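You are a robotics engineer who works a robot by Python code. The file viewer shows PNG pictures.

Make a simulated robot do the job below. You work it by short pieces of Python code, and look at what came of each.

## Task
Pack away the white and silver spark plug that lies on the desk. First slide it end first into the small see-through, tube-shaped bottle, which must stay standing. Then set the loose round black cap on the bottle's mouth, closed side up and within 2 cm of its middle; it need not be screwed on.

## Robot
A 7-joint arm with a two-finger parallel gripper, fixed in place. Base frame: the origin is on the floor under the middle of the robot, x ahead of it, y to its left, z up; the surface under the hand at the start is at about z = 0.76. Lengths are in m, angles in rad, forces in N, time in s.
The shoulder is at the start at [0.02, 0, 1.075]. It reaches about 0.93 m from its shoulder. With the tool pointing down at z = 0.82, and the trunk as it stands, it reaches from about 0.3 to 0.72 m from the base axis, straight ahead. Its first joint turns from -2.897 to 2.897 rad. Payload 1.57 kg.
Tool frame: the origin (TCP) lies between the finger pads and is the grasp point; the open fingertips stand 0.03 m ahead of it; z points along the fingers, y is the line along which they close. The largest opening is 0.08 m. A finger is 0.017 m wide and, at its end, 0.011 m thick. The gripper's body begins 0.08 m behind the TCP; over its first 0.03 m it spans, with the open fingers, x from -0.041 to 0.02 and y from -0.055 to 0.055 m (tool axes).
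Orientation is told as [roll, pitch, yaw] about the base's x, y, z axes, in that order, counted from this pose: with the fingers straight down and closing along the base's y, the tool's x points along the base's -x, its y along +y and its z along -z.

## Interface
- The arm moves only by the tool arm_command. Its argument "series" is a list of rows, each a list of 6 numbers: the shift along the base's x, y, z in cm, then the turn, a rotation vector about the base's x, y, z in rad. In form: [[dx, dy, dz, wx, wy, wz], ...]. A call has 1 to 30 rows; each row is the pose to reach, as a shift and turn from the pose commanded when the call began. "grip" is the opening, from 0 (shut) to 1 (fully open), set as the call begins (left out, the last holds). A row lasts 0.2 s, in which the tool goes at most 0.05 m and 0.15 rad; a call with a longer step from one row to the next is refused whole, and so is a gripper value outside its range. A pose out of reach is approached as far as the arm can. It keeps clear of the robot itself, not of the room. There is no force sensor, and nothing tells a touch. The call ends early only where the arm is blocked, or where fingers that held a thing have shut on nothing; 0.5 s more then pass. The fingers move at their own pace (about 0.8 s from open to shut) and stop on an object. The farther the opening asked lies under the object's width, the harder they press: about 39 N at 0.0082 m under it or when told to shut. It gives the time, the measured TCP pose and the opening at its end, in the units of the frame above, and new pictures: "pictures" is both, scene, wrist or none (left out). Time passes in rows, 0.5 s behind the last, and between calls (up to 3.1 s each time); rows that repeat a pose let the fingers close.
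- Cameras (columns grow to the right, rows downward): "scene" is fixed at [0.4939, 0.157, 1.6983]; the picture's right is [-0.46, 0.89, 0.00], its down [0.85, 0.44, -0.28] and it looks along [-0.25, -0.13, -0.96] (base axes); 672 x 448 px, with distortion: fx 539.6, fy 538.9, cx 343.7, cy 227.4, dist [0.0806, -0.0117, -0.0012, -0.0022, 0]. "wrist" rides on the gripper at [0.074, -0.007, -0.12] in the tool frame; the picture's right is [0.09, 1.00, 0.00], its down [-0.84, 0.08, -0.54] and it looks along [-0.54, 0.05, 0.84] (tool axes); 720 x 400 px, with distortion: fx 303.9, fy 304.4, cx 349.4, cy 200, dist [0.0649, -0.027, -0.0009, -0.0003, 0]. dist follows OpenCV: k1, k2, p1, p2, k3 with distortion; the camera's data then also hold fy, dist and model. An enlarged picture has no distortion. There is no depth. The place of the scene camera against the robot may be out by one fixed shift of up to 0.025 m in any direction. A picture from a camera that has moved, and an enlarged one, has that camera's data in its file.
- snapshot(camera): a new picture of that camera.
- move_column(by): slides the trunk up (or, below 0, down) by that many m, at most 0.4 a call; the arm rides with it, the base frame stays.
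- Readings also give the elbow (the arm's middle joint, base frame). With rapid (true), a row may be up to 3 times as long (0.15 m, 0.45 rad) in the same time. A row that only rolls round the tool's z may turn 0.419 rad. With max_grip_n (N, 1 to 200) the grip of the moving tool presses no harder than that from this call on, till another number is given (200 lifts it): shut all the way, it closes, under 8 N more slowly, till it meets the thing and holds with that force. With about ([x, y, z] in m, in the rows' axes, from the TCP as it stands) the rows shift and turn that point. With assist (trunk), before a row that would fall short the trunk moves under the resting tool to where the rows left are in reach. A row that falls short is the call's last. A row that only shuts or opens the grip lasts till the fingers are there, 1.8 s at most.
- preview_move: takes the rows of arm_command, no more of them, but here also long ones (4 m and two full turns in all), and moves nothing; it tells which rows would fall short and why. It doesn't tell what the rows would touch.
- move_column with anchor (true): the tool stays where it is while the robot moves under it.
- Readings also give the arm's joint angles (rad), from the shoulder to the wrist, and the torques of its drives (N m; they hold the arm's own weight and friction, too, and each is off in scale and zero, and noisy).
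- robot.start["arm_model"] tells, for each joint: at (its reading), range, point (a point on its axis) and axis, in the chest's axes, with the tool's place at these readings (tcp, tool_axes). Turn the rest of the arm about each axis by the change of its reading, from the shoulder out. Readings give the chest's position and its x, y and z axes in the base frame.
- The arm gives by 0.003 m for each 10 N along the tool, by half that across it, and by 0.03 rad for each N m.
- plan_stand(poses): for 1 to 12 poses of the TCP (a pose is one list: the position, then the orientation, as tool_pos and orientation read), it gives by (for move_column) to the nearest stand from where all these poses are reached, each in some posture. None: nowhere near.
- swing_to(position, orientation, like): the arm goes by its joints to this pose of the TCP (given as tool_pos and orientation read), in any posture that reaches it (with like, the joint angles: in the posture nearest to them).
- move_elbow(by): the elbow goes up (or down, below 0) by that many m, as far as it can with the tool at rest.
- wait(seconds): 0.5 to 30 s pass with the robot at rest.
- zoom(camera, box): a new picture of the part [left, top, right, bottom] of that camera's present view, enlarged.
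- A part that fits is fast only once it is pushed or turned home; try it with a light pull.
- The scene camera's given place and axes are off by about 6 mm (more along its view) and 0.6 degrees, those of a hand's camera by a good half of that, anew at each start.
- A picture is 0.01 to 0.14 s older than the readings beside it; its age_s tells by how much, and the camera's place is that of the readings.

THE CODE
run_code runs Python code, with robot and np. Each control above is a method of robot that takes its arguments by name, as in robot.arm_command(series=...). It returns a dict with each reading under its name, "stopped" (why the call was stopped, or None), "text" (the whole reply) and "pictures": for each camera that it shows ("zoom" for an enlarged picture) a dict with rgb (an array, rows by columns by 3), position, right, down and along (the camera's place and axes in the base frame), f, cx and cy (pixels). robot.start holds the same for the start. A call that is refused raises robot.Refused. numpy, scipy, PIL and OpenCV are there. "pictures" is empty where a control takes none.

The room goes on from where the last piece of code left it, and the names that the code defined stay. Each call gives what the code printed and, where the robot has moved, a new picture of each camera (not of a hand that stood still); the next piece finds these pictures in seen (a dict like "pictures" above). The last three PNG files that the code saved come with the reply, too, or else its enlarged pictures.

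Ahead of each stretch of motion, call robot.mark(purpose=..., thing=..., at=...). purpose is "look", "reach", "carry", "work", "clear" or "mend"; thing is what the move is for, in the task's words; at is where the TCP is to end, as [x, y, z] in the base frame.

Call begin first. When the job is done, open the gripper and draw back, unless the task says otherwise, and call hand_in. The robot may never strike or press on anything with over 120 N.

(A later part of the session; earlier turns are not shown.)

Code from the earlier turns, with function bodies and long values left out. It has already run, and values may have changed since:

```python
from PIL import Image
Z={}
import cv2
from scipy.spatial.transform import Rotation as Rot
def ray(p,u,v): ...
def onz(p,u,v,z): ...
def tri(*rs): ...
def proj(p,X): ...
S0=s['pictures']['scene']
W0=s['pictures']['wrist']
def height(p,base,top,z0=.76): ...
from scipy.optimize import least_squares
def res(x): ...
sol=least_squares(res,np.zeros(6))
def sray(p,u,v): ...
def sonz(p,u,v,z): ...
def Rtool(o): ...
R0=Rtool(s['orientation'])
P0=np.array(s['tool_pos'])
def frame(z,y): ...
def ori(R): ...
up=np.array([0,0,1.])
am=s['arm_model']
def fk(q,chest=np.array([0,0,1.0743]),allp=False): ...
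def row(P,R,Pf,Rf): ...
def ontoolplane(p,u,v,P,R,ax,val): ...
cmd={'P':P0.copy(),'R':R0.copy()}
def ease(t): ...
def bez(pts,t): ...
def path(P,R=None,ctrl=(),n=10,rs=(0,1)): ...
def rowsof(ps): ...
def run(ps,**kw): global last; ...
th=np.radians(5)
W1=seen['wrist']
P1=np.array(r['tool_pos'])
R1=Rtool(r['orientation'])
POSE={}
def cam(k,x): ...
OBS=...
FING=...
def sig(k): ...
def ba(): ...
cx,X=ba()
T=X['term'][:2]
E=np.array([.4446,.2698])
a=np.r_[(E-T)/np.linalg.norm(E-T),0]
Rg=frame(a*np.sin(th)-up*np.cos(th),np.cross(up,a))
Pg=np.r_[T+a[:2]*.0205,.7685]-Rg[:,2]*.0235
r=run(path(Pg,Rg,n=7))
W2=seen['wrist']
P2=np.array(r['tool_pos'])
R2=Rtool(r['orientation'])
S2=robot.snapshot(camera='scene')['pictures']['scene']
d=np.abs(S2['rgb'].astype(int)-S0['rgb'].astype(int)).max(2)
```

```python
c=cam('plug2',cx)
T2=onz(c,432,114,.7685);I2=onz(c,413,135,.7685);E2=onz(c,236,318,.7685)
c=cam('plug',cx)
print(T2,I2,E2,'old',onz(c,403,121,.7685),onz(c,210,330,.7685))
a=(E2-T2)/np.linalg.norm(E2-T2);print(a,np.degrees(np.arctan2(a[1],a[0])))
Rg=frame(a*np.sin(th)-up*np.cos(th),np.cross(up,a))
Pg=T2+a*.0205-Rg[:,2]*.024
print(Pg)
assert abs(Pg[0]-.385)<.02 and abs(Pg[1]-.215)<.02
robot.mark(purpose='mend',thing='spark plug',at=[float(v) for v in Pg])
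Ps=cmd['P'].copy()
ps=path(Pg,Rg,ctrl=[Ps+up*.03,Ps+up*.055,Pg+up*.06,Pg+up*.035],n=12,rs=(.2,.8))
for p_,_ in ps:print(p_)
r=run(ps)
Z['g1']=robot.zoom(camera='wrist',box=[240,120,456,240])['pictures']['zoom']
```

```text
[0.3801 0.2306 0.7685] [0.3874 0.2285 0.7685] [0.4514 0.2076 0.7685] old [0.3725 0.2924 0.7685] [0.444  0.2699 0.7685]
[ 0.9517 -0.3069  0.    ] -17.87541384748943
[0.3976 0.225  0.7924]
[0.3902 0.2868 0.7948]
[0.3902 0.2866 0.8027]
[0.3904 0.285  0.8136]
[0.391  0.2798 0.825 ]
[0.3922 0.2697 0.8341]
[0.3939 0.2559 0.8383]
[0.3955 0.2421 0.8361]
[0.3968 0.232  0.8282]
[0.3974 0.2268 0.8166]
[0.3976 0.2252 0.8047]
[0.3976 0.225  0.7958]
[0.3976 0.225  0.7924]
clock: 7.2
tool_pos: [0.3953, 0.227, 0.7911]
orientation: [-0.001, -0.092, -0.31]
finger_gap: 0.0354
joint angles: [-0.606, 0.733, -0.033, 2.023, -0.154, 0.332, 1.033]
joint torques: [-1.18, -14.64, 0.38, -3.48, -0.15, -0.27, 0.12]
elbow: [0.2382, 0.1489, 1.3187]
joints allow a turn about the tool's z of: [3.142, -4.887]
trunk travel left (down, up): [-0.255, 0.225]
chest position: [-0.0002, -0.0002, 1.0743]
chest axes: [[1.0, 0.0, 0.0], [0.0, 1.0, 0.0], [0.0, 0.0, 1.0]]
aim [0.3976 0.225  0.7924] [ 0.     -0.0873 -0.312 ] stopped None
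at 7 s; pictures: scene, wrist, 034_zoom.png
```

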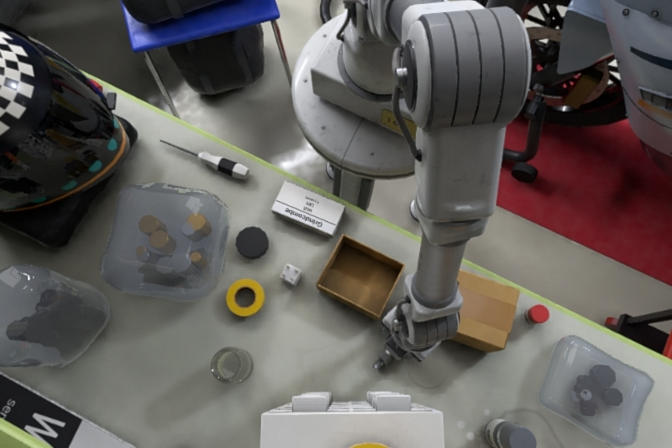

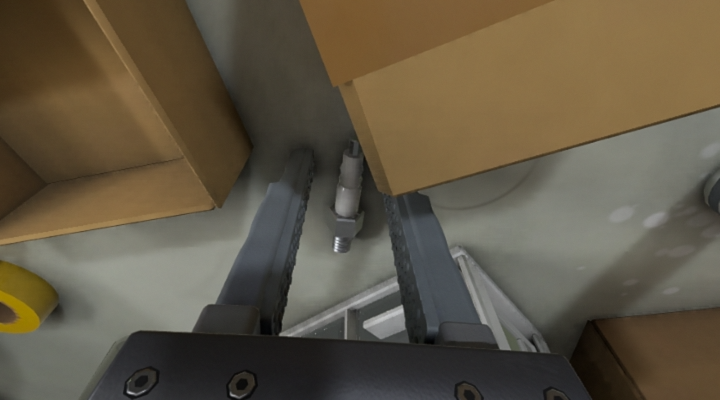

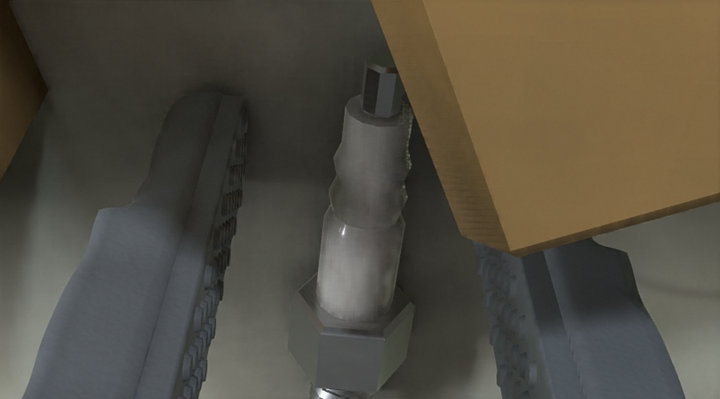

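```python
rr=robot.snapshot(camera='wrist');print({k:v for k,v in rr.items() if k not in('pictures','text')})
print(Z['g1']['position'],rr['pictures']['wrist']['position'],seen['wrist']['position'])
Ccam=R0.T@np.stack([W0['right'],W0['down'],W0['along']],1);tcam=R0.T@(W0['position']-P0)
def poseof(p):
    R=np.stack([p['right'],p['down'],p['along']],1)@np.linalg.inv(Ccam);R=Rot.from_matrix(R).as_matrix()
    return np.array(p['position'])-R@tcam,R
POSE['g1']=poseof(Z['g1']);P3,R3=POSE['g1'];print(P3,ori(R3))
c=cam('g1',cx)
for uv,z in(((384,68),.7685),((378,110),.7685),((321,334),.777),((385,338),.777),((378,393),.777),((317,387),.777)):
    w=onz(c,*uv,z);print(w,R3.T@(w-P3))
print(tri(ray(c,378,110),ray(cam('plug2',cx),413,135)))
```

```text
{'stopped': None, 'taken': ''}
[0.315  0.2451 0.9064] [0.315  0.2451 0.9064] [0.315  0.2451 0.9064]
[0.3966 0.2251 0.7941] [-0.0008 -0.091  -0.3038]
[0.3832 0.2316 0.7685] [0.0171 0.0021 0.0242]
[0.3899 0.2293 0.7685] [0.01   0.002  0.0248]
[0.4252 0.2123 0.777 ] [-0.0295 -0.0037  0.0199]
[0.4283 0.2227 0.777 ] [-0.0292  0.0071  0.0199]
[0.4408 0.2189 0.777 ] [-0.0423  0.0073  0.021 ]
[0.4373 0.2086 0.777 ] [-0.042  -0.0036  0.021 ]
(array([0.3879, 0.229 , 0.7717]), [0.0007105147509298644, 0.0007105147509299415])
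at 7 s; pictures: none, as the robot has not moved
```

```python
robot.mark(purpose='reach',thing='spark plug',at=[float(v) for v in Pg])
r=run([(cmd['P'],cmd['R'])],grip=0.0,max_grip_n=30)
Z['g2']=robot.zoom(camera='wrist',box=[230,130,464,260])['pictures']['zoom']
Z['tubs']=robot.zoom(camera='scene',box=[0,170,315,380])['pictures']['zoom']
Image.fromarray(Z['g2']['rgb']).save('a.png');Image.fromarray(Z['tubs']['rgb']).save('b.png')
Image.fromarray(W0['rgb'][0:320,0:240]).resize((720,960),Image.BICUBIC).save('c.png')
```

```text
clock: 8.6
tool_pos: [0.3952, 0.2269, 0.7911]
orientation: [-0.001, -0.092, -0.31]
finger_gap: 0.0096
joint angles: [-0.606, 0.733, -0.033, 2.025, -0.154, 0.332, 1.033]
joint torques: [-0.94, -14.13, 0.39, -4.29, -0.12, -0.16, 0.12]
elbow: [0.2382, 0.1489, 1.3187]
joints allow a turn about the tool's z of: [3.142, -4.887]
trunk travel left (down, up): [-0.255, 0.225]
chest position: [-0.0002, -0.0002, 1.0743]
chest axes: [[1.0, 0.0, 0.0], [0.0, 1.0, -0.0001], [0.0, 0.0001, 1.0]]
aim [0.3976 0.225  0.7924] [ 0.     -0.0873 -0.312 ] stopped None
at 9 s; pictures: scene, wrist, a.png, b.png, c.png
```

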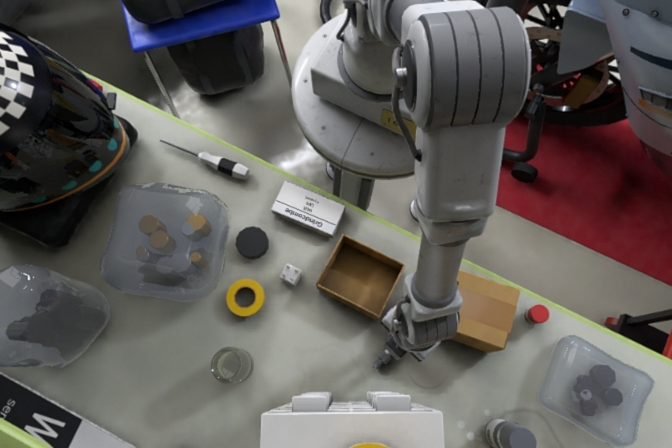

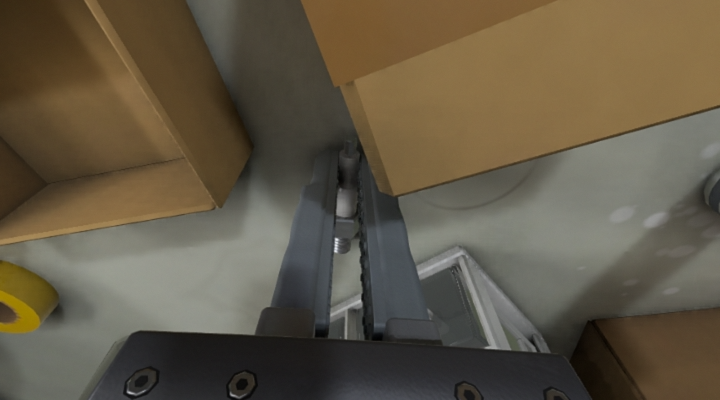

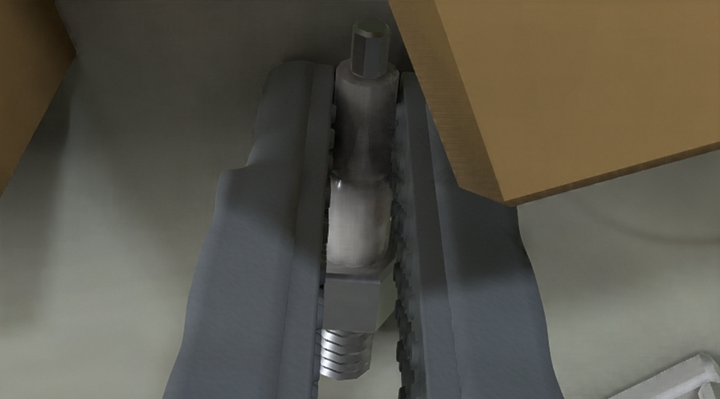

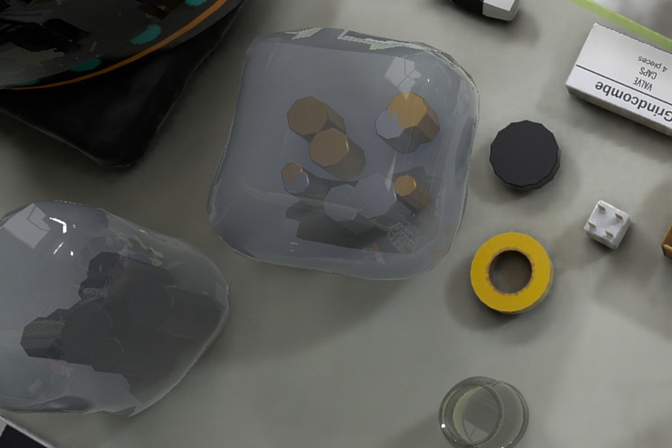

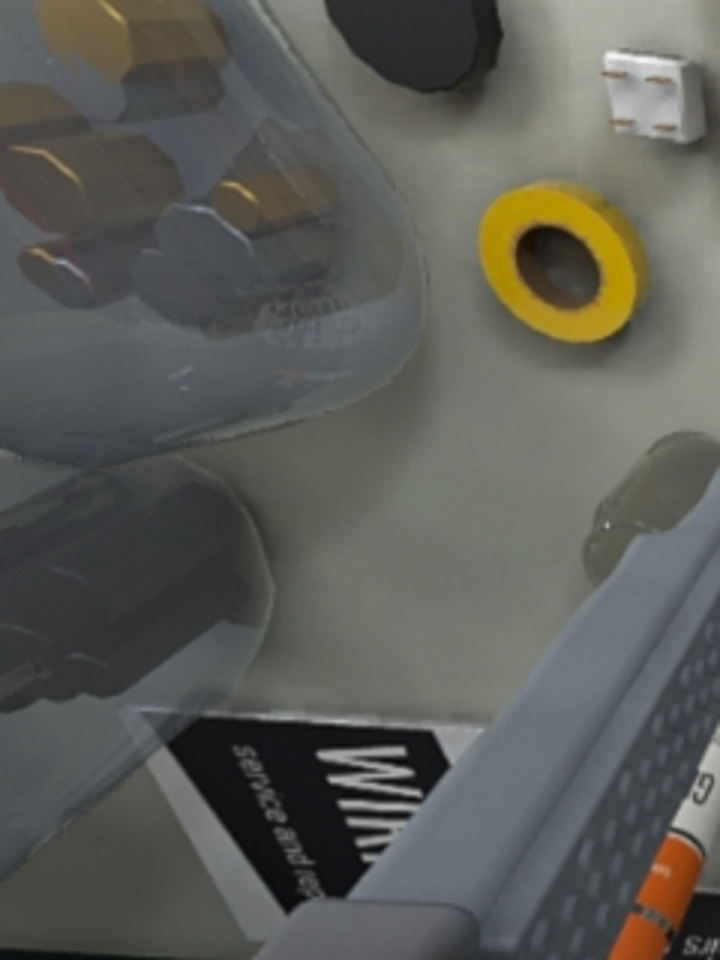

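```python
ct=cam('tubs',cx);cw=cam('W0',cx)
for A,B in(((405,186),(232,202)),((330,147),(42,187)),((295,177),(55,278)),((377,196),(205,250))):
    print(tri(ray(ct,*A),ray(cw,B[0]/3,B[1]/3)))
print('bag1 outline',[onz(ct,u,v,.81)[:2] for u,v in((480,100),(462,215),(420,275),(300,270),(208,215),(250,45),(440,50))])
print('bag2 outline',[onz(ct,u,v,.81)[:2] for u,v in((228,290),(190,245),(130,412),(60,202))])
print('bag1 outline w',[onz(cw,u/3,v/3,.78)[:2] for u,v in((270,10),(420,240),(400,380))])
lo=np.array(am['range'])[:,0];hi=np.array(am['range'])[:,1]
def ikstep(q,P,R,chest=np.array([0,0,1.0743])):
    q=q.copy()
    for it in range(30):
        p,Rr_=fk(q,chest);e=np.r_[P-p,Rot.from_matrix(R@Rr_.T).as_rotvec()]
        if np.linalg.norm(e)<1e-4:break
        J=np.zeros((6,7))
        for i in range(7):
            d=q.copy();d[i]+=1e-5;p2,R2_=fk(d,chest);J[:,i]=np.r_[p2-p,Rot.from_matrix(R2_@Rr_.T).as_rotvec()]/1e-5
        dq=J.T@np.linalg.solve(J@J.T+1e-5*np.eye(6),e)
        bad=((q+dq)<lo)|((q+dq)>hi)
        if bad.any():
            J[:,bad]=0;dq=J.T@np.linalg.solve(J@J.T+1e-4*np.eye(6),e)
        q=np.clip(q+dq*min(1,.3/np.abs(dq).max()),lo,hi)
    return q,np.linalg.norm(e)
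def relframe(psi,t2):
    ps=np.radians(psi);h=np.array([np.cos(ps),np.sin(ps),0]);t2=np.radians(t2)
    return frame(h*np.cos(t2)-up*np.sin(t2),np.cross(h,up))
B=np.array([.5553,-.0005,.852])
q0=np.array(r['joint angles'])
for psi in (-30,-15,0,15,30,60,80,100):
    Rr=relframe(psi,12);Pr=B+up*.085-Rr[:,2]*.0235
    ps=path(Pr,Rr,ctrl=[cmd['P']+up*.15,np.array([.42,.12,.98]),np.array([.46,0,.97])],n=28,rs=(.2,1))+[(Pr-up*.07,Rr)]
    q=q0.copy();mx=0;tot=0
    for P_,R_ in ps:
        q2,e=ikstep(q,P_,R_);mx=max(mx,np.abs(q2-q).max());tot+=np.linalg.norm(q2-q);q=q2
    pts=fk(q,allp=True)[2]
    print(psi,'rot',round(Rot.from_matrix(Rr@cmd['R'].T).magnitude(),2),q.round(2),round(e,4),round(mx,2),round(tot,2),'elbow',pts[3].round(2),'wrist',pts[5].round(2))
    print('   ',robot.preview_move(series=rowsof(ps))['text'])
```

```text
(array([ 0.4301, -0.144 ,  0.8152]), [0.0008001589302082948, 0.0008001589302083048])
(array([ 0.431 , -0.2127,  0.8169]), [0.0001342024712711733, 0.0001342024712711718])
(array([ 0.4651, -0.2232,  0.8178]), [0.00055835691549924, 0.0005583569154991292])
(array([ 0.4478, -0.1572,  0.8201]), [0.00038792435712846156, 0.00038792435712859237])
bag1 outline [array([ 0.3411, -0.1288]), array([ 0.4297, -0.0929]), array([ 0.4856, -0.0975]), array([ 0.5253, -0.1826]), array([ 0.5219, -0.271 ]), array([ 0.3875, -0.3212]), array([ 0.3192, -0.18  ])]
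bag2 outline [array([ 0.5641, -0.2236]), array([ 0.5483, -0.2699]), array([ 0.6747, -0.2374]), array([ 0.5671, -0.381 ])]
bag1 outline w [array([ 0.3663, -0.1326]), array([ 0.4452, -0.0995]), array([ 0.5101, -0.1258])]
-30 rot 2.98 [-0.63  0.97 -0.29  2.2  -2.2   1.17  0.15] 0.0 0.21 3.32 elbow [0.28 0.18 1.25] wrist [0.34 0.12 0.92]
    every row is in reach
-15 rot 3.1 [ 1.06  2.05  1.26  2.32 -0.35 -1.59  1.46] 0.0 0.41 6.43 elbow [ 0.2  -0.26  0.9 ] wrist [0.32 0.06 0.92]
    would fall short: row 20, 21 (row 20: joint 4 at its end (1 is at the shoulder); short by 0.01 m and 0.157 rad; another posture of the arm reaches the last pose; with assist the robot looks for a place from which the rows are in reach)
0 rot 2.91 [ 1.2   1.84  1.15  2.36  2.84  1.23 -1.55] 0.0 0.67 8.9 elbow [ 0.17 -0.31  0.97] wrist [ 0.31 -0.    0.92]
    every row is in reach
15 rot 2.71 [ 0.77  1.08  0.56  2.32  2.59  1.2  -0.52] 0.0 0.22 4.57 elbow [ 0.27 -0.22  1.22] wrist [ 0.32 -0.06  0.92]
    every row is in reach
30 rot 2.52 [ 0.8   1.03  0.47  2.2   2.17  1.04 -0.25] 0.0 0.21 3.81 elbow [ 0.26 -0.22  1.23] wrist [ 0.34 -0.12  0.92]
    every row is in reach
60 rot 2.16 [0.71 1.06 0.3  1.8  1.38 1.14 0.35] 0.0001 0.17 2.96 elbow [ 0.28 -0.21  1.22] wrist [ 0.43 -0.21  0.92]
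    every row is in reach
80 rot 1.94 [0.6  1.16 0.22 1.45 1.06 1.4  0.58] 0.0001 0.15 2.91 elbow [ 0.31 -0.19  1.19] wrist [ 0.51 -0.24  0.92]
    every row is in reach
100 rot 1.75 [0.49 1.33 0.2  1.02 0.85 1.73 0.73] 0.0001 0.15 3.16 elbow [ 0.34 -0.16  1.13] wrist [ 0.6  -0.24  0.92]
    every row is in reach
at 9 s; pictures: scene, wrist
```

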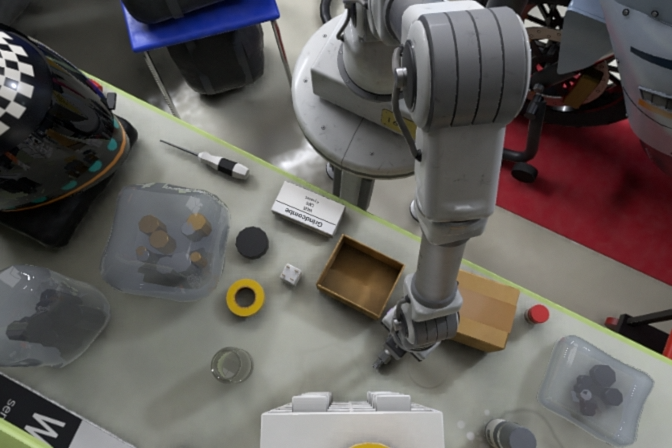

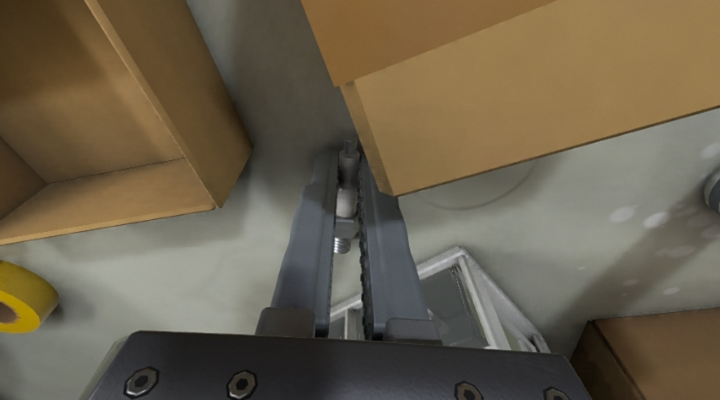

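```python
poly_s=np.array([(250,45),(275,33),(350,30),(430,45),(465,65),(481,100),(470,190),(450,245),(420,275),(380,280),(270,265),(225,248),(208,215),(225,160)],np.float32)
poly_w=np.array([(-900,-900),(200,-900),(265,0),(395,180),(425,250),(422,340),(390,385),(320,415),(200,445),(100,468),(50,462),(0,448),(-900,100)],np.float32)/3
for y in np.arange(-.10,-.31,-.025):
    out=[]
    for x in np.arange(.36,.56,.02):
        zs=np.arange(.765,1.05,.005);Q=np.c_[np.full_like(zs,x),np.full_like(zs,y),zs]
        ok=[cv2.pointPolygonTest(poly_s,tuple(map(float,u)),False)>=0 and cv2.pointPolygonTest(poly_w,tuple(map(float,v)),False)>=0 for u,v in zip(proj(ct,Q),proj(cw,Q))]
        out.append(zs[ok].max() if any(ok) else 0)
    print(round(y,3),np.array(out))
Image.fromarray(np.clip(W1['rgb'][240:400,0:200].astype(float)*1.8,0,255).astype('uint8')).resize((800,640),Image.BICUBIC).save('a.png')
c1_=cam('W1',cx)
for Q in ([.4856,-.0975,.78],[.5253,-.1826,.81],[.52,-.27,.81],[.564,-.2236,.81],[.6747,-.2374,.81],[.48,-.2,.86],[.48,-.2,.9]): print(Q,proj(c1_,Q))
Z['bag2']=robot.zoom(camera='scene',box=[0,250,195,380])['pictures']['zoom'];Image.fromarray(Z['bag2']['rgb']).save('b.png')
Z['bag1']=robot.zoom(camera='scene',box=[70,175,265,305])['pictures']['zoom'];Image.fromarray(Z['bag1']['rgb']).save('c.png')
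```

```text
-0.1 [1.01 1.05 1.03 1.01 0.99 0.97 0.92 0.   0.   0.   0.  ]
-0.125 [0.995 1.05  1.025 1.    0.98  0.96  0.94  0.865 0.    0.    0.   ]
-0.15 [0.975 1.035 1.015 0.99  0.97  0.95  0.93  0.905 0.    0.    0.   ]
-0.175 [0.95  1.005 1.01  0.98  0.96  0.94  0.92  0.9   0.85  0.    0.   ]
-0.2 [0.925 0.97  1.01  0.975 0.95  0.93  0.91  0.89  0.865 0.    0.   ]
-0.225 [0.895 0.94  0.975 0.965 0.94  0.92  0.9   0.88  0.86  0.    0.   ]
-0.25 [0.865 0.905 0.935 0.925 0.91  0.89  0.875 0.865 0.85  0.    0.   ]
-0.275 [0.83  0.875 0.89  0.875 0.86  0.84  0.825 0.815 0.8   0.    0.   ]
-0.3 [0.8   0.835 0.84  0.825 0.81  0.79  0.775 0.765 0.    0.    0.   ]
[0.4856, -0.0975, 0.78] [[  1.7498 266.0206]]
[0.5253, -0.1826, 0.81] [[-53.258  321.6536]]
[0.52, -0.27, 0.81] [[-107.4795  323.7343]]
[0.564, -0.2236, 0.81] [[-48.8065 343.538 ]]
[0.6747, -0.2374, 0.81] [[ 17.7069 386.6663]]
[0.48, -0.2, 0.86] [[-135.5626  335.4863]]
[0.48, -0.2, 0.9] [[-126.036   357.5282]]
at 9 s; pictures: a.png, b.png, c.png
```

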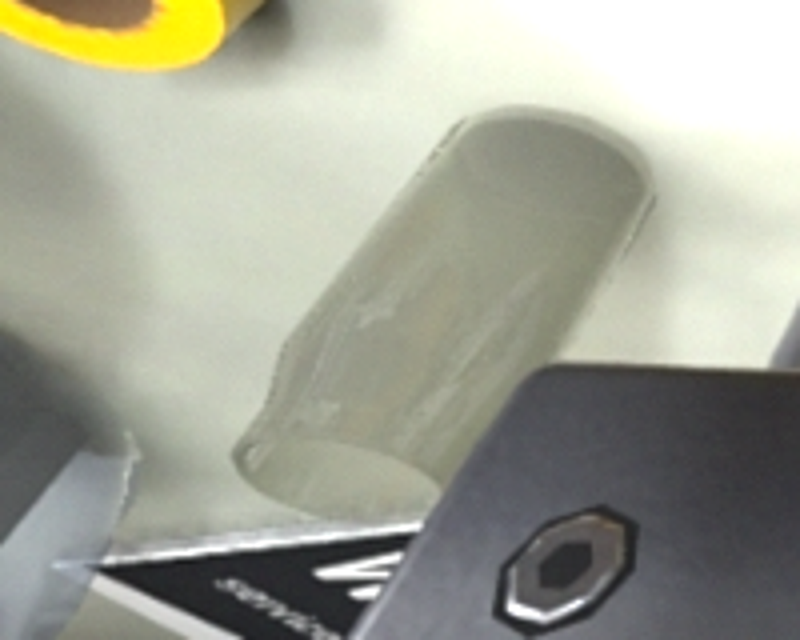

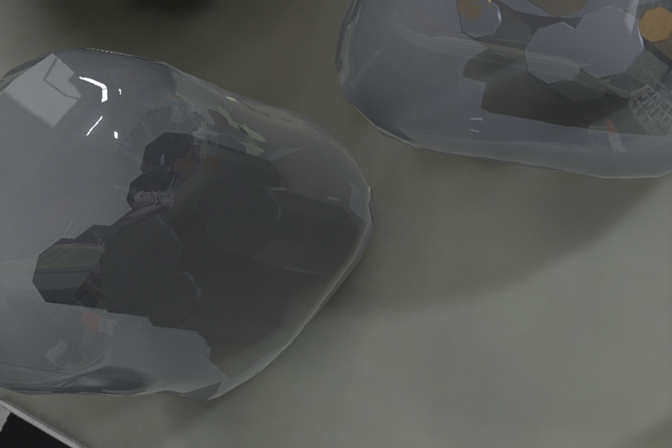

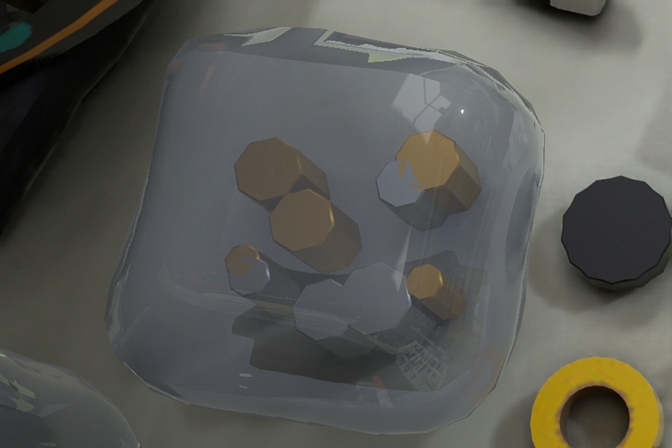

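```python
def trap(t,k=.22):
    t=float(np.clip(t,0,1));v=1/(1-k)
    return v*t*t/(2*k) if t<k else (1-v*(1-t)**2/(2*k) if t>1-k else v*(t-k/2))
def path2(P,R,ctrl=(),n=26,rs=(0,1),k=.22):
    w=Rot.from_matrix(R@cmd['R'].T).as_rotvec()
    return [(bez([cmd['P'],*ctrl,P],trap(i/n,.15)),Rot.from_rotvec(w*trap((i/n-rs[0])/(rs[1]-rs[0]),k)).as_matrix()@cmd['R']) for i in range(1,n+1)]
gp=np.array([0,0,.0235]);pa=np.array([-np.cos(th),0,np.sin(th)])
Rr=relframe(30,12)
d=Rr@pa
tip=B+up*.016+np.r_[-d[:2]*.036,0]
Pr=tip-d*.057-Rr@gp
Ps=cmd['P']
ps=path2(Pr,Rr,ctrl=[Ps+up*.16,np.array([.40,.15,.98]),np.array([.47,0,.98])],n=27,rs=(.15,.98))
nc=np.array([-.887,-.461]);h0=np.array([.476,.25])
HP=[gp+pa*.057,[-.045,.02,-.08],[-.045,-.02,-.08],[-.045,0,-.13],[0,.05,-.1],[0,-.05,-.1],[.09,.03,-.12],[.09,-.04,-.12]]
q=q0.copy()
for P_,R_ in ps:
    W=np.array([P_+R_@np.array(h) for h in HP]);q,e=ikstep(q,P_,R_)
    print(P_.round(3),'tip',W[0].round(3),'cab',((W[:,:2]-h0)@nc).min().round(3),'cam',W[-1].round(3),q.round(2))
rw=np.array(rowsof(ps));print(np.linalg.norm(np.diff(rw[:,:3],axis=0),axis=1).max(),np.linalg.norm(np.diff(rw[:,3:],axis=0),axis=1).max())
print(robot.preview_move(series=rowsof(ps+[(Pr+d*.06,Rr)]))['text'])
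```

```text
[0.398 0.225 0.796] tip [0.454 0.207 0.772] cab 0.04 cam [0.29  0.218 0.908] [-0.59  0.73 -0.03  2.02 -0.15  0.34  1.03]
[0.398 0.225 0.806] tip [0.454 0.207 0.782] cab 0.04 cam [0.29  0.217 0.918] [-0.59  0.7  -0.02  2.03 -0.15  0.36  1.02]
[0.398 0.224 0.822] tip [0.454 0.206 0.798] cab 0.04 cam [0.29  0.217 0.933] [-0.58  0.66 -0.02  2.03 -0.15  0.4   1.02]
[0.398 0.222 0.842] tip [0.454 0.204 0.818] cab 0.041 cam [0.29  0.214 0.954] [-0.57  0.61 -0.01  2.04 -0.14  0.44  1.01]
[0.398 0.217 0.863] tip [0.454 0.199 0.839] cab 0.043 cam [0.291 0.21  0.975] [-0.55  0.56  0.    2.05 -0.13  0.48  0.99]
[0.399 0.212 0.881] tip [0.455 0.192 0.857] cab 0.046 cam [0.292 0.204 0.993] [-0.5   0.51  0.03  2.06 -0.1   0.5   0.96]
[0.401 0.204 0.898] tip [0.455 0.183 0.872] cab 0.05 cam [0.293 0.197 1.01 ] [-0.43  0.46  0.07  2.08 -0.03  0.51  0.92]
[0.403 0.195 0.912] tip [0.455 0.172 0.884] cab 0.054 cam [0.296 0.188 1.024] [-0.33  0.42  0.11  2.1   0.06  0.51  0.87]
[0.405 0.185 0.924] tip [0.455 0.16  0.894] cab 0.06 cam [0.299 0.178 1.037] [-0.21  0.38  0.18  2.13  0.19  0.5   0.79]
[0.408 0.174 0.935] tip [0.455 0.147 0.901] cab 0.066 cam [0.302 0.166 1.048] [-0.07  0.35  0.25  2.16  0.35  0.49  0.69]
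[0.412 0.161 0.943] tip [0.456 0.133 0.907] cab 0.072 cam [0.307 0.153 1.057] [0.08 0.34 0.33 2.19 0.53 0.48 0.57]
[0.417 0.148 0.95 ] tip [0.457 0.119 0.91 ] cab 0.077 cam [0.312 0.139 1.064] [0.22 0.33 0.4  2.22 0.7  0.49 0.45]
[0.423 0.134 0.956] tip [0.459 0.105 0.913] cab 0.082 cam [0.318 0.125 1.07 ] [0.35 0.34 0.45 2.24 0.87 0.51 0.33]
[0.429 0.119 0.96 ] tip [0.462 0.091 0.914] cab 0.085 cam [0.324 0.109 1.074] [0.47 0.35 0.49 2.26 1.03 0.53 0.23]
[0.436 0.104 0.963] tip [0.466 0.077 0.914] cab 0.088 cam [0.332 0.094 1.077] [0.56 0.38 0.52 2.28 1.17 0.57 0.14]
[0.444 0.088 0.965] tip [0.471 0.064 0.912] cab 0.09 cam [0.34  0.078 1.079] [0.64 0.41 0.53 2.29 1.3  0.61 0.07]
[0.453 0.073 0.965] tip [0.477 0.052 0.91 ] cab 0.091 cam [0.349 0.062 1.079] [0.7  0.45 0.53 2.3  1.42 0.65 0.01]
[0.463 0.058 0.964] tip [0.484 0.04  0.907] cab 0.09 cam [0.358 0.047 1.079] [ 0.75  0.5   0.54  2.3   1.53  0.69 -0.03]
[0.473 0.044 0.963] tip [0.492 0.03  0.904] cab 0.088 cam [0.368 0.032 1.077] [ 0.8   0.55  0.53  2.3   1.64  0.74 -0.07]
[0.484 0.031 0.96 ] tip [0.501 0.021 0.899] cab 0.084 cam [0.379 0.018 1.074] [ 0.83  0.6   0.53  2.3   1.74  0.78 -0.1 ]
[0.495 0.02  0.956] tip [0.511 0.014 0.894] cab 0.078 cam [0.391 0.006 1.07 ] [ 0.85  0.66  0.54  2.3   1.85  0.82 -0.12]
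[0.507 0.01  0.951] tip [0.522 0.008 0.889] cab 0.071 cam [ 0.402 -0.004  1.064] [ 0.86  0.72  0.54  2.3   1.97  0.87 -0.14]
[0.52  0.002 0.945] tip [0.534 0.004 0.883] cab 0.062 cam [ 0.415 -0.013  1.058] [ 0.86  0.78  0.55  2.28  2.06  0.9  -0.15]
[ 0.531 -0.003  0.939] tip [0.545 0.002 0.877] cab 0.053 cam [ 0.425 -0.018  1.052] [ 0.85  0.82  0.55  2.27  2.13  0.93 -0.16]
[ 0.539 -0.005  0.934] tip [0.553 0.002 0.872] cab 0.047 cam [ 0.433 -0.02   1.047] [ 0.84  0.85  0.55  2.25  2.18  0.95 -0.16]
[ 0.544 -0.006  0.931] tip [0.557 0.002 0.869] cab 0.042 cam [ 0.438 -0.021  1.044] [ 0.84  0.87  0.56  2.24  2.2   0.96 -0.17]
[ 0.545 -0.006  0.929] tip [0.559 0.002 0.868] cab 0.041 cam [ 0.44  -0.021  1.042] [ 0.84  0.88  0.56  2.24  2.21  0.96 -0.17]
2.144745421593827 0.14439866068194288
every row is in reach
at 9 s; pictures: scene, wrist
```

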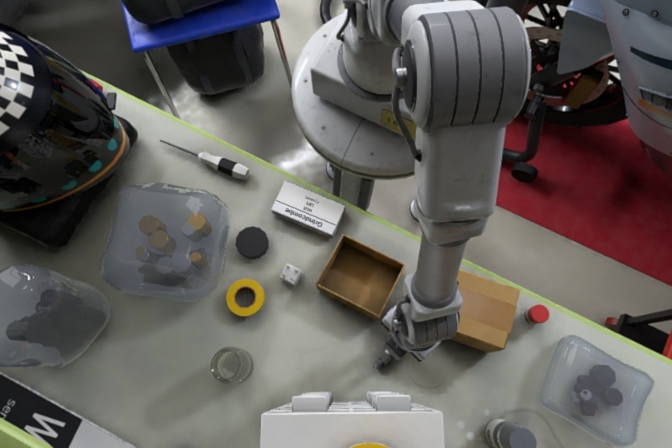

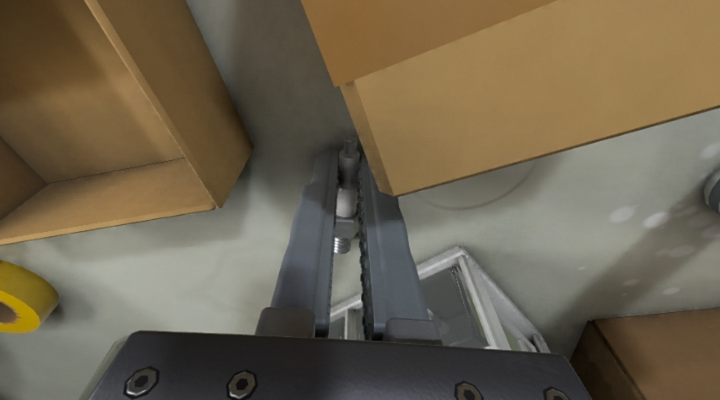

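```python
Pr=Pr-d*.004
ps=path2(Pr,Rr,ctrl=[Ps+up*.16,np.array([.40,.15,.98]),np.array([.47,0,.98])],n=27,rs=(.15,.98))
robot.mark(purpose='carry',thing='spark plug',at=[float(v) for v in Pr+d*.062])
r=run(ps)
Z['h1']=robot.zoom(camera='wrist',box=[190,140,514,320])['pictures']['zoom']
Z['sh1']=robot.zoom(camera='scene',box=[175,322,295,402])['pictures']['zoom']
```

```text
clock: 14.3
tool_pos: [0.5448, -0.0062, 0.9342]
orientation: [-0.001, 1.358, -2.62]
finger_gap: 0.0096
joint angles: [0.812, 0.852, 0.534, 2.241, 2.21, 0.969, -0.141]
joint torques: [-0.58, -13.37, 4.07, -2.85, -0.35, 0.92, 0.16]
elbow: [0.2293, -0.1989, 1.288]
joints allow a turn about the tool's z of: [4.363, -4.014]
trunk travel left (down, up): [-0.255, 0.225]
chest position: [-0.0002, -0.0002, 1.0741]
chest axes: [[1.0, 0.0, 0.0], [0.0, 1.0, 0.0], [0.0, 0.0, 1.0]]
aim [ 0.5456 -0.0061  0.9334] [ 0.      1.3614 -2.618 ] stopped None
at 14 s; pictures: scene, wrist, 055_zoom.png, 056_zoom.png
```

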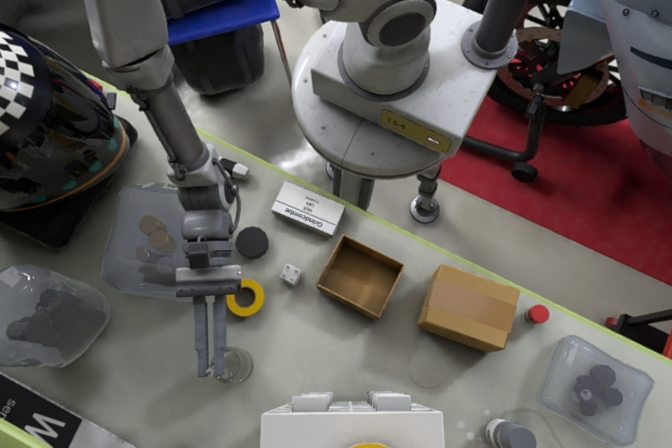

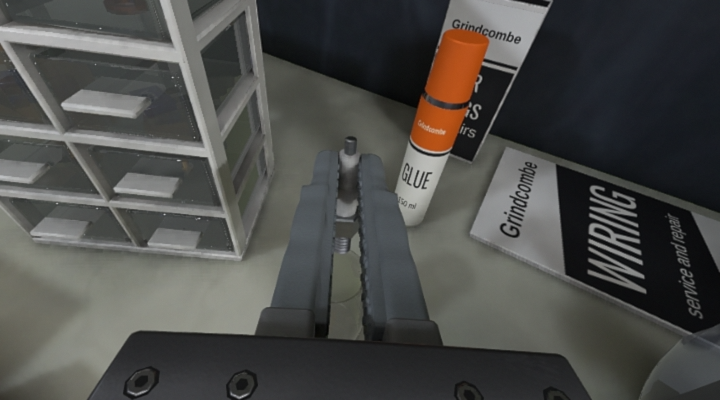

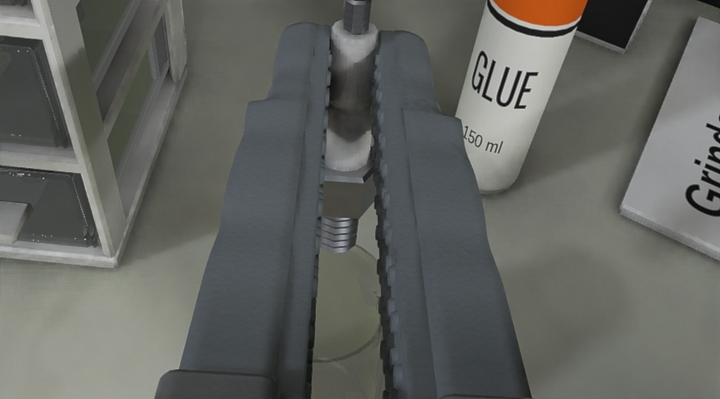

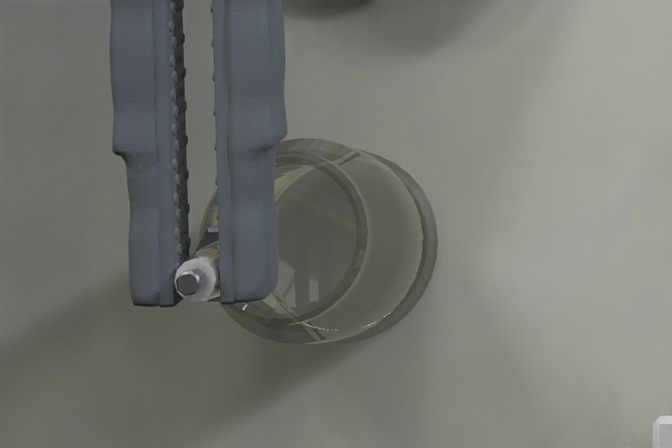

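```python
Z['h2']=robot.zoom(camera='wrist',box=[240,205,456,325])['pictures']['zoom']
POSE['h1']=poseof(Z['h1']);POSE['h2']=poseof(Z['h2']);print(POSE['h1'][0],POSE['h2'][0],ori(POSE['h1'][1]),ori(POSE['h2'][1]))
print('fk',fk(np.array(r['joint angles']))[0])
def circ(c,rad,n=48): t=np.linspace(0,2*np.pi,n);return np.array(c)+np.c_[np.cos(t),np.sin(t),0*t]*rad
def overlay(k,sets,name,gain=1.4,sc=1.5):
    c=cam(k,cx);im=cv2.resize(np.clip(Z[k]['rgb']*gain,0,255).astype('uint8'),None,fx=sc,fy=sc,interpolation=cv2.INTER_CUBIC)
    for Q,col in sets:
        for u,v in proj(c,Q): cv2.circle(im,(int(round(u*sc)),int(round(v*sc))),1 if len(Q)>8 else 3,col,-1)
    Image.fromarray(im).save(name)
P4,R4=POSE['h2']
pl=[P4+R4@(gp+pa*t) for t in(-.018,0,.057)]
ft=[P4+R4@np.array([.0085,s_*.0063,.0294]) for s_ in(-1,1)]
sets=[(circ(B,.0235),(255,0,0)),(np.array([B]),(255,0,0)),(np.array(pl),(0,255,0)),(np.array(ft),(0,128,255))]
overlay('h2',sets,'a.png');overlay('sh1',sets,'b.png');overlay('h1',sets,'c.png')
tt=tri(ray(cam('sh1',cx),187,284),ray(dict(cam('h2',cx),f=303.9,fy=304.4,cx=349.4,cy=200,dist=W0['dist']),351,139));print(tt,R4.T@(tt[0]-P4))
```

```text
[ 0.5454 -0.0051  0.9348] [ 0.5454 -0.0051  0.9348] [ 0.0166  1.3619 -2.601 ] [ 0.0166  1.3619 -2.601 ]
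fk [ 0.546  -0.0057  0.9343]
(array([0.5675, 0.0055, 0.9496]), [0.0021275730920078313, 0.0021275730920078616]) [0.0196 0.0019 0.0208]
at 14 s; pictures: a.png, b.png, c.png
```

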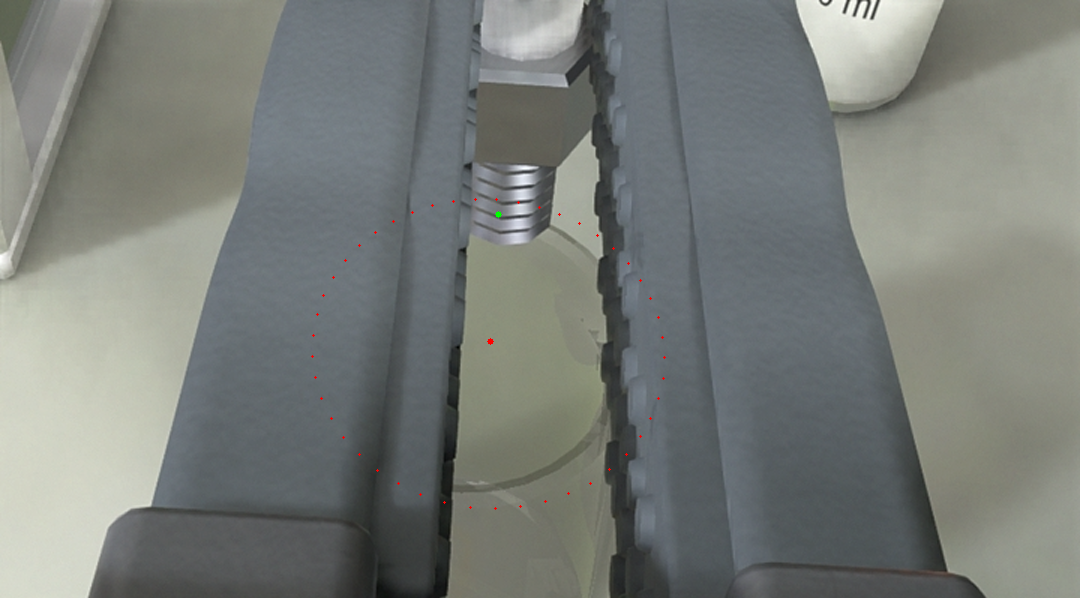

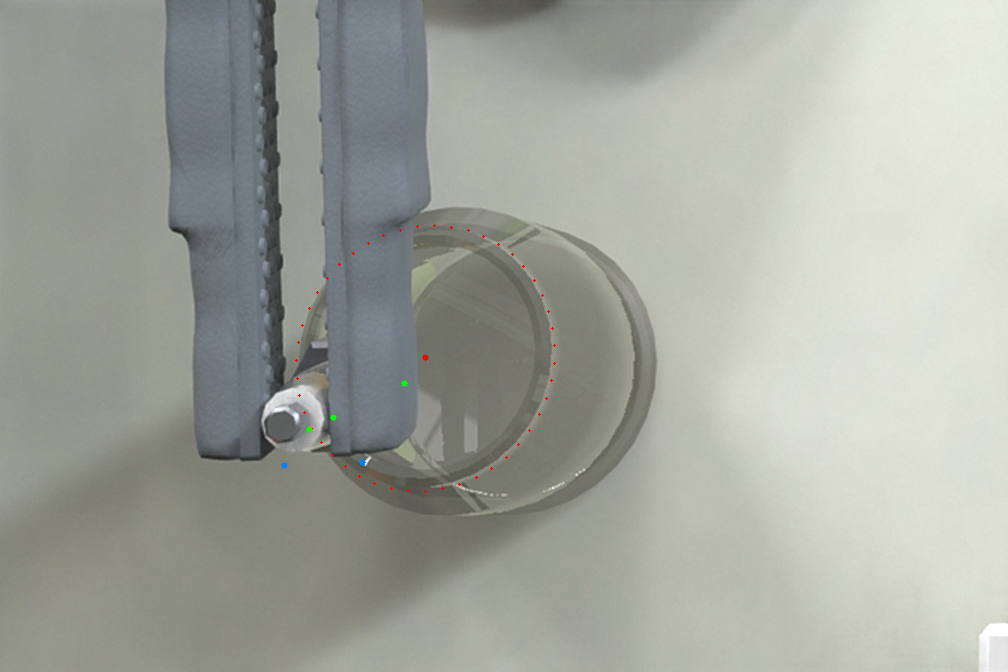

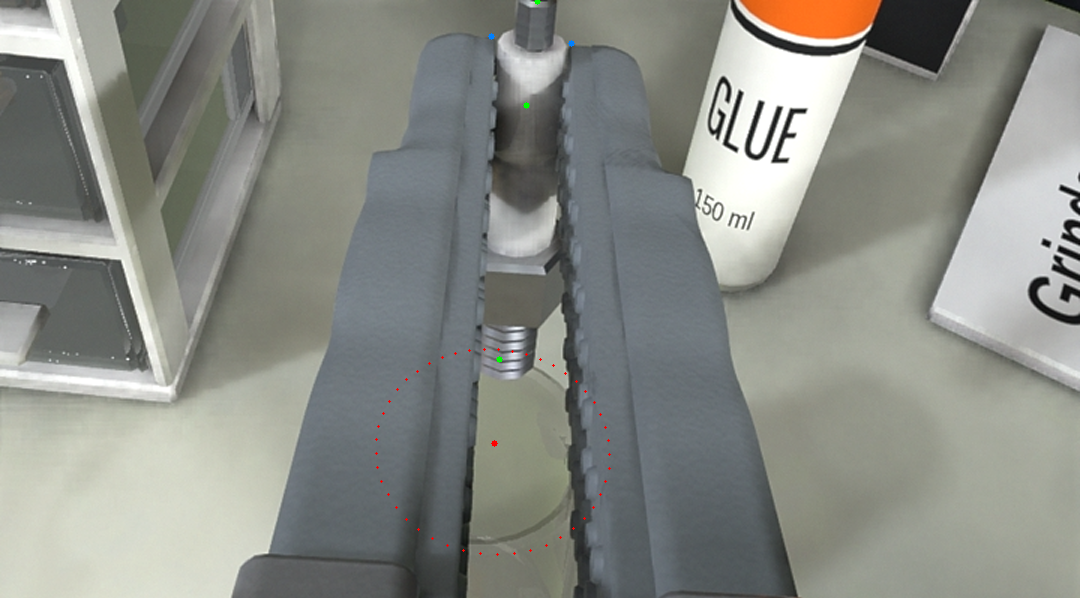

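```python
POSE.pop('sh1',None)
ringw=np.array([(552,222),(597,255),(605,430),(570,466),(520,487),(470,492)])/1.5
rings=np.array([(545,360),(430,235),(430,481),(510,270),(511,447),(306,345)])/1.5
def fitc(k,pts,z):
    Q=np.array([onz(cam(k,cx),u,v,z)[:2] for u,v in pts])
    o=least_squares(lambda x:np.linalg.norm(Q-x[:2],axis=1)-x[2],np.r_[B[:2],.02]);return o.x,np.abs(o.fun).max()
for z in(.846,.852,.858): print(z,fitc('h2',ringw,z),fitc('sh1',rings,z))
fm=np.mean(ft,0);fo=(onz(cam('sh1',cx),261/1.5,459/1.5,fm[2])+onz(cam('sh1',cx),334/1.5,455/1.5,fm[2]))/2
print('scene offset at fingers',fm-fo)
print('tip in tool',ontoolplane(cam('h2',cx),511/1.5,218/1.5,P4,R4,0,-.056))
print('hex face',[ontoolplane(cam('h2',cx),u/1.5,v/1.5,P4,R4,2,.0175) for u,v in((478,83),(570,86),(560,166))])
overlay('b1',[(circ(B,.0235),(255,0,0)),(circ(B+[-.003,.003,0],.023),(0,255,0))],'a.png',gain=2)
```

```text
0.846 (array([0.5578, 0.004 , 0.0231]), np.float64(0.00023480769508129468)) (array([ 0.5561, -0.0014,  0.0221]), np.float64(0.0006366707103797886))
0.852 (array([0.5545, 0.0022, 0.0223]), np.float64(0.00022718357177860596)) (array([ 0.5557, -0.0002,  0.022 ]), np.float64(0.0006322450911746269))
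0.858 (array([0.5512, 0.0005, 0.0216]), np.float64(0.00021955370498998733)) (array([0.5553, 0.0009, 0.0218]), np.float64(0.0006278190967360167))
scene offset at fingers [-0.001   0.0042  0.    ]
tip in tool [-0.056   0.0016  0.027 ]
hex face [array([-0.0283, -0.0041,  0.0175]), array([-0.0277,  0.0061,  0.0175]), array([-0.0392,  0.0061,  0.0175])]
at 14 s; pictures: a.png
```

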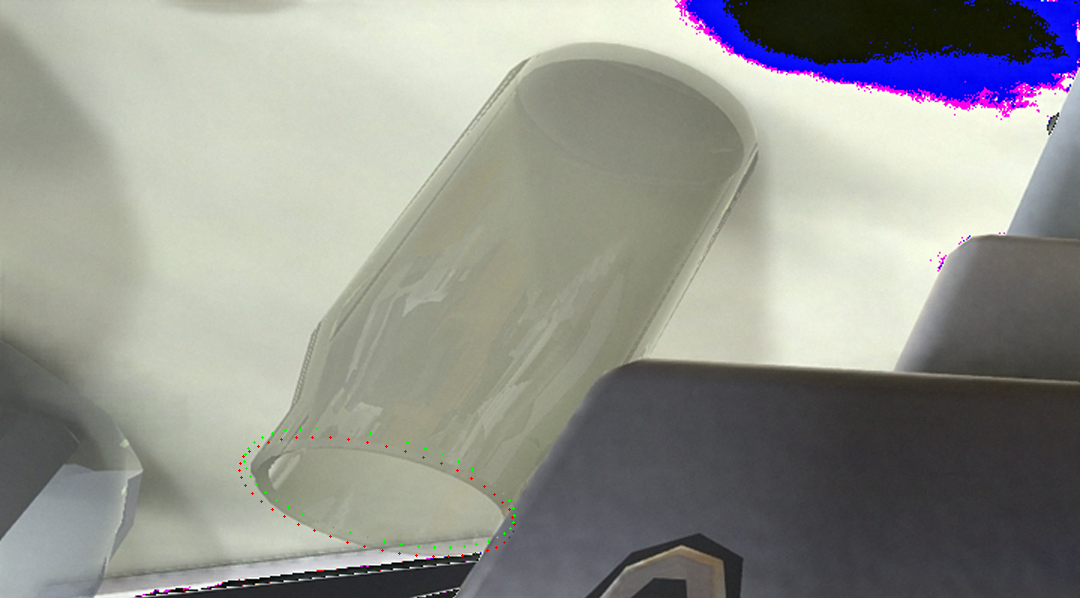

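```python
B=np.array([.5548,.003,.852])
hexc=gp+pa*.034+np.array([0,.001,0])
Pi=np.r_[B[:2]-(Rr@hexc)[:2],.866-(Rr@gp)[2]]
print(Pi)
robot.mark(purpose='carry',thing='spark plug',at=[float(v) for v in Pi])
r=run(path(Pi,Rr,ctrl=[Pi+up*.052,Pi+up*.03],n=9))
Z['i1']=robot.zoom(camera='wrist',box=[205,115,493,275])['pictures']['zoom']
Z['si1']=robot.zoom(camera='scene',box=[175,322,295,402])['pictures']['zoom']
```

```text
[ 0.538  -0.0056  0.8709]
clock: 16.4
tool_pos: [0.5375, -0.0046, 0.8705]
orientation: [-0.001, 1.358, -2.618]
finger_gap: 0.0096
joint angles: [0.787, 1.04, 0.473, 2.194, 2.19, 1.037, -0.267]
joint torques: [-1.07, -14.06, 4.45, -1.93, -0.46, 1.08, 0.07]
elbow: [0.2599, -0.2221, 1.2314]
joints allow a turn about the tool's z of: [4.538, -3.84]
trunk travel left (down, up): [-0.255, 0.225]
chest position: [0.0012, 0.0002, 1.0748]
chest axes: [[1.0, 0.0, -0.0001], [0.0, 1.0, 0.0], [0.0001, 0.0, 1.0]]
aim [ 0.538  -0.0056  0.8709] [-0.      1.3614 -2.618 ] stopped None
at 16 s; pictures: scene, wrist, 060_zoom.png, 061_zoom.png
```

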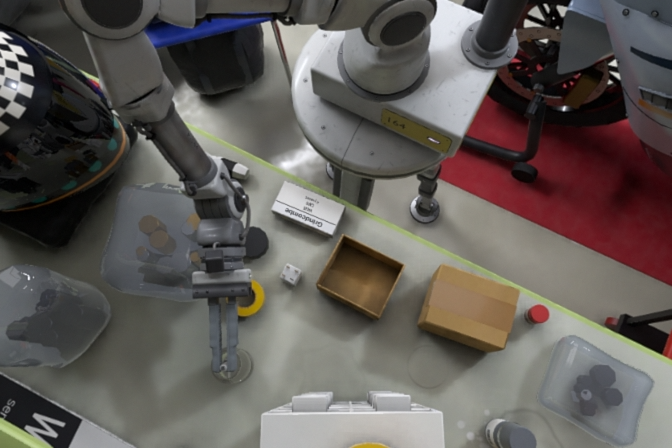

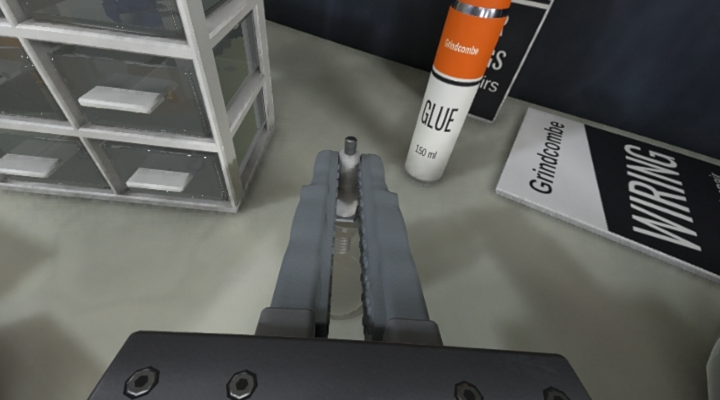

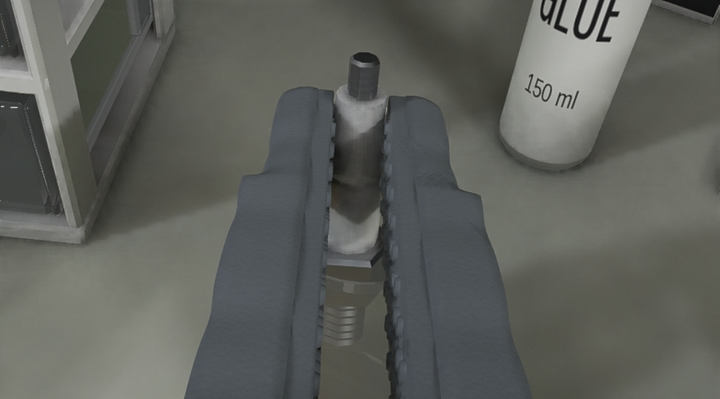

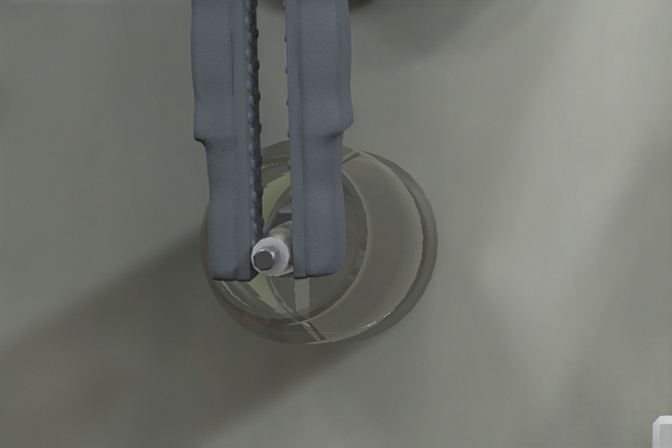

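```python
robot.mark(purpose='clear',thing='spark plug',at=[float(v) for v in Pi])
r=run([(cmd['P'],cmd['R'])],grip=0.3)
Z['i2']=robot.zoom(camera='wrist',box=[205,170,493,330])['pictures']['zoom']
Z['si2']=robot.zoom(camera='scene',box=[175,322,295,402])['pictures']['zoom']
```

```text
clock: 17.0
tool_pos: [0.5376, -0.0046, 0.8706]
orientation: [-0.001, 1.358, -2.617]
finger_gap: 0.0235
joint angles: [0.787, 1.04, 0.473, 2.194, 2.19, 1.037, -0.267]
joint torques: [-0.92, -14.17, 4.49, -1.78, -0.37, 0.86, 0.12]
elbow: [0.2599, -0.2221, 1.2314]
joints allow a turn about the tool's z of: [4.538, -3.84]
trunk travel left (down, up): [-0.255, 0.225]
chest position: [0.0011, 0.0002, 1.0748]
chest axes: [[1.0, 0.0, 0.0], [0.0, 1.0, 0.0], [0.0, 0.0, 1.0]]
aim [ 0.538  -0.0056  0.8709] [-0.      1.3614 -2.618 ] stopped None
at 18 s; pictures: scene, wrist, 064_zoom.png, 065_zoom.png
```

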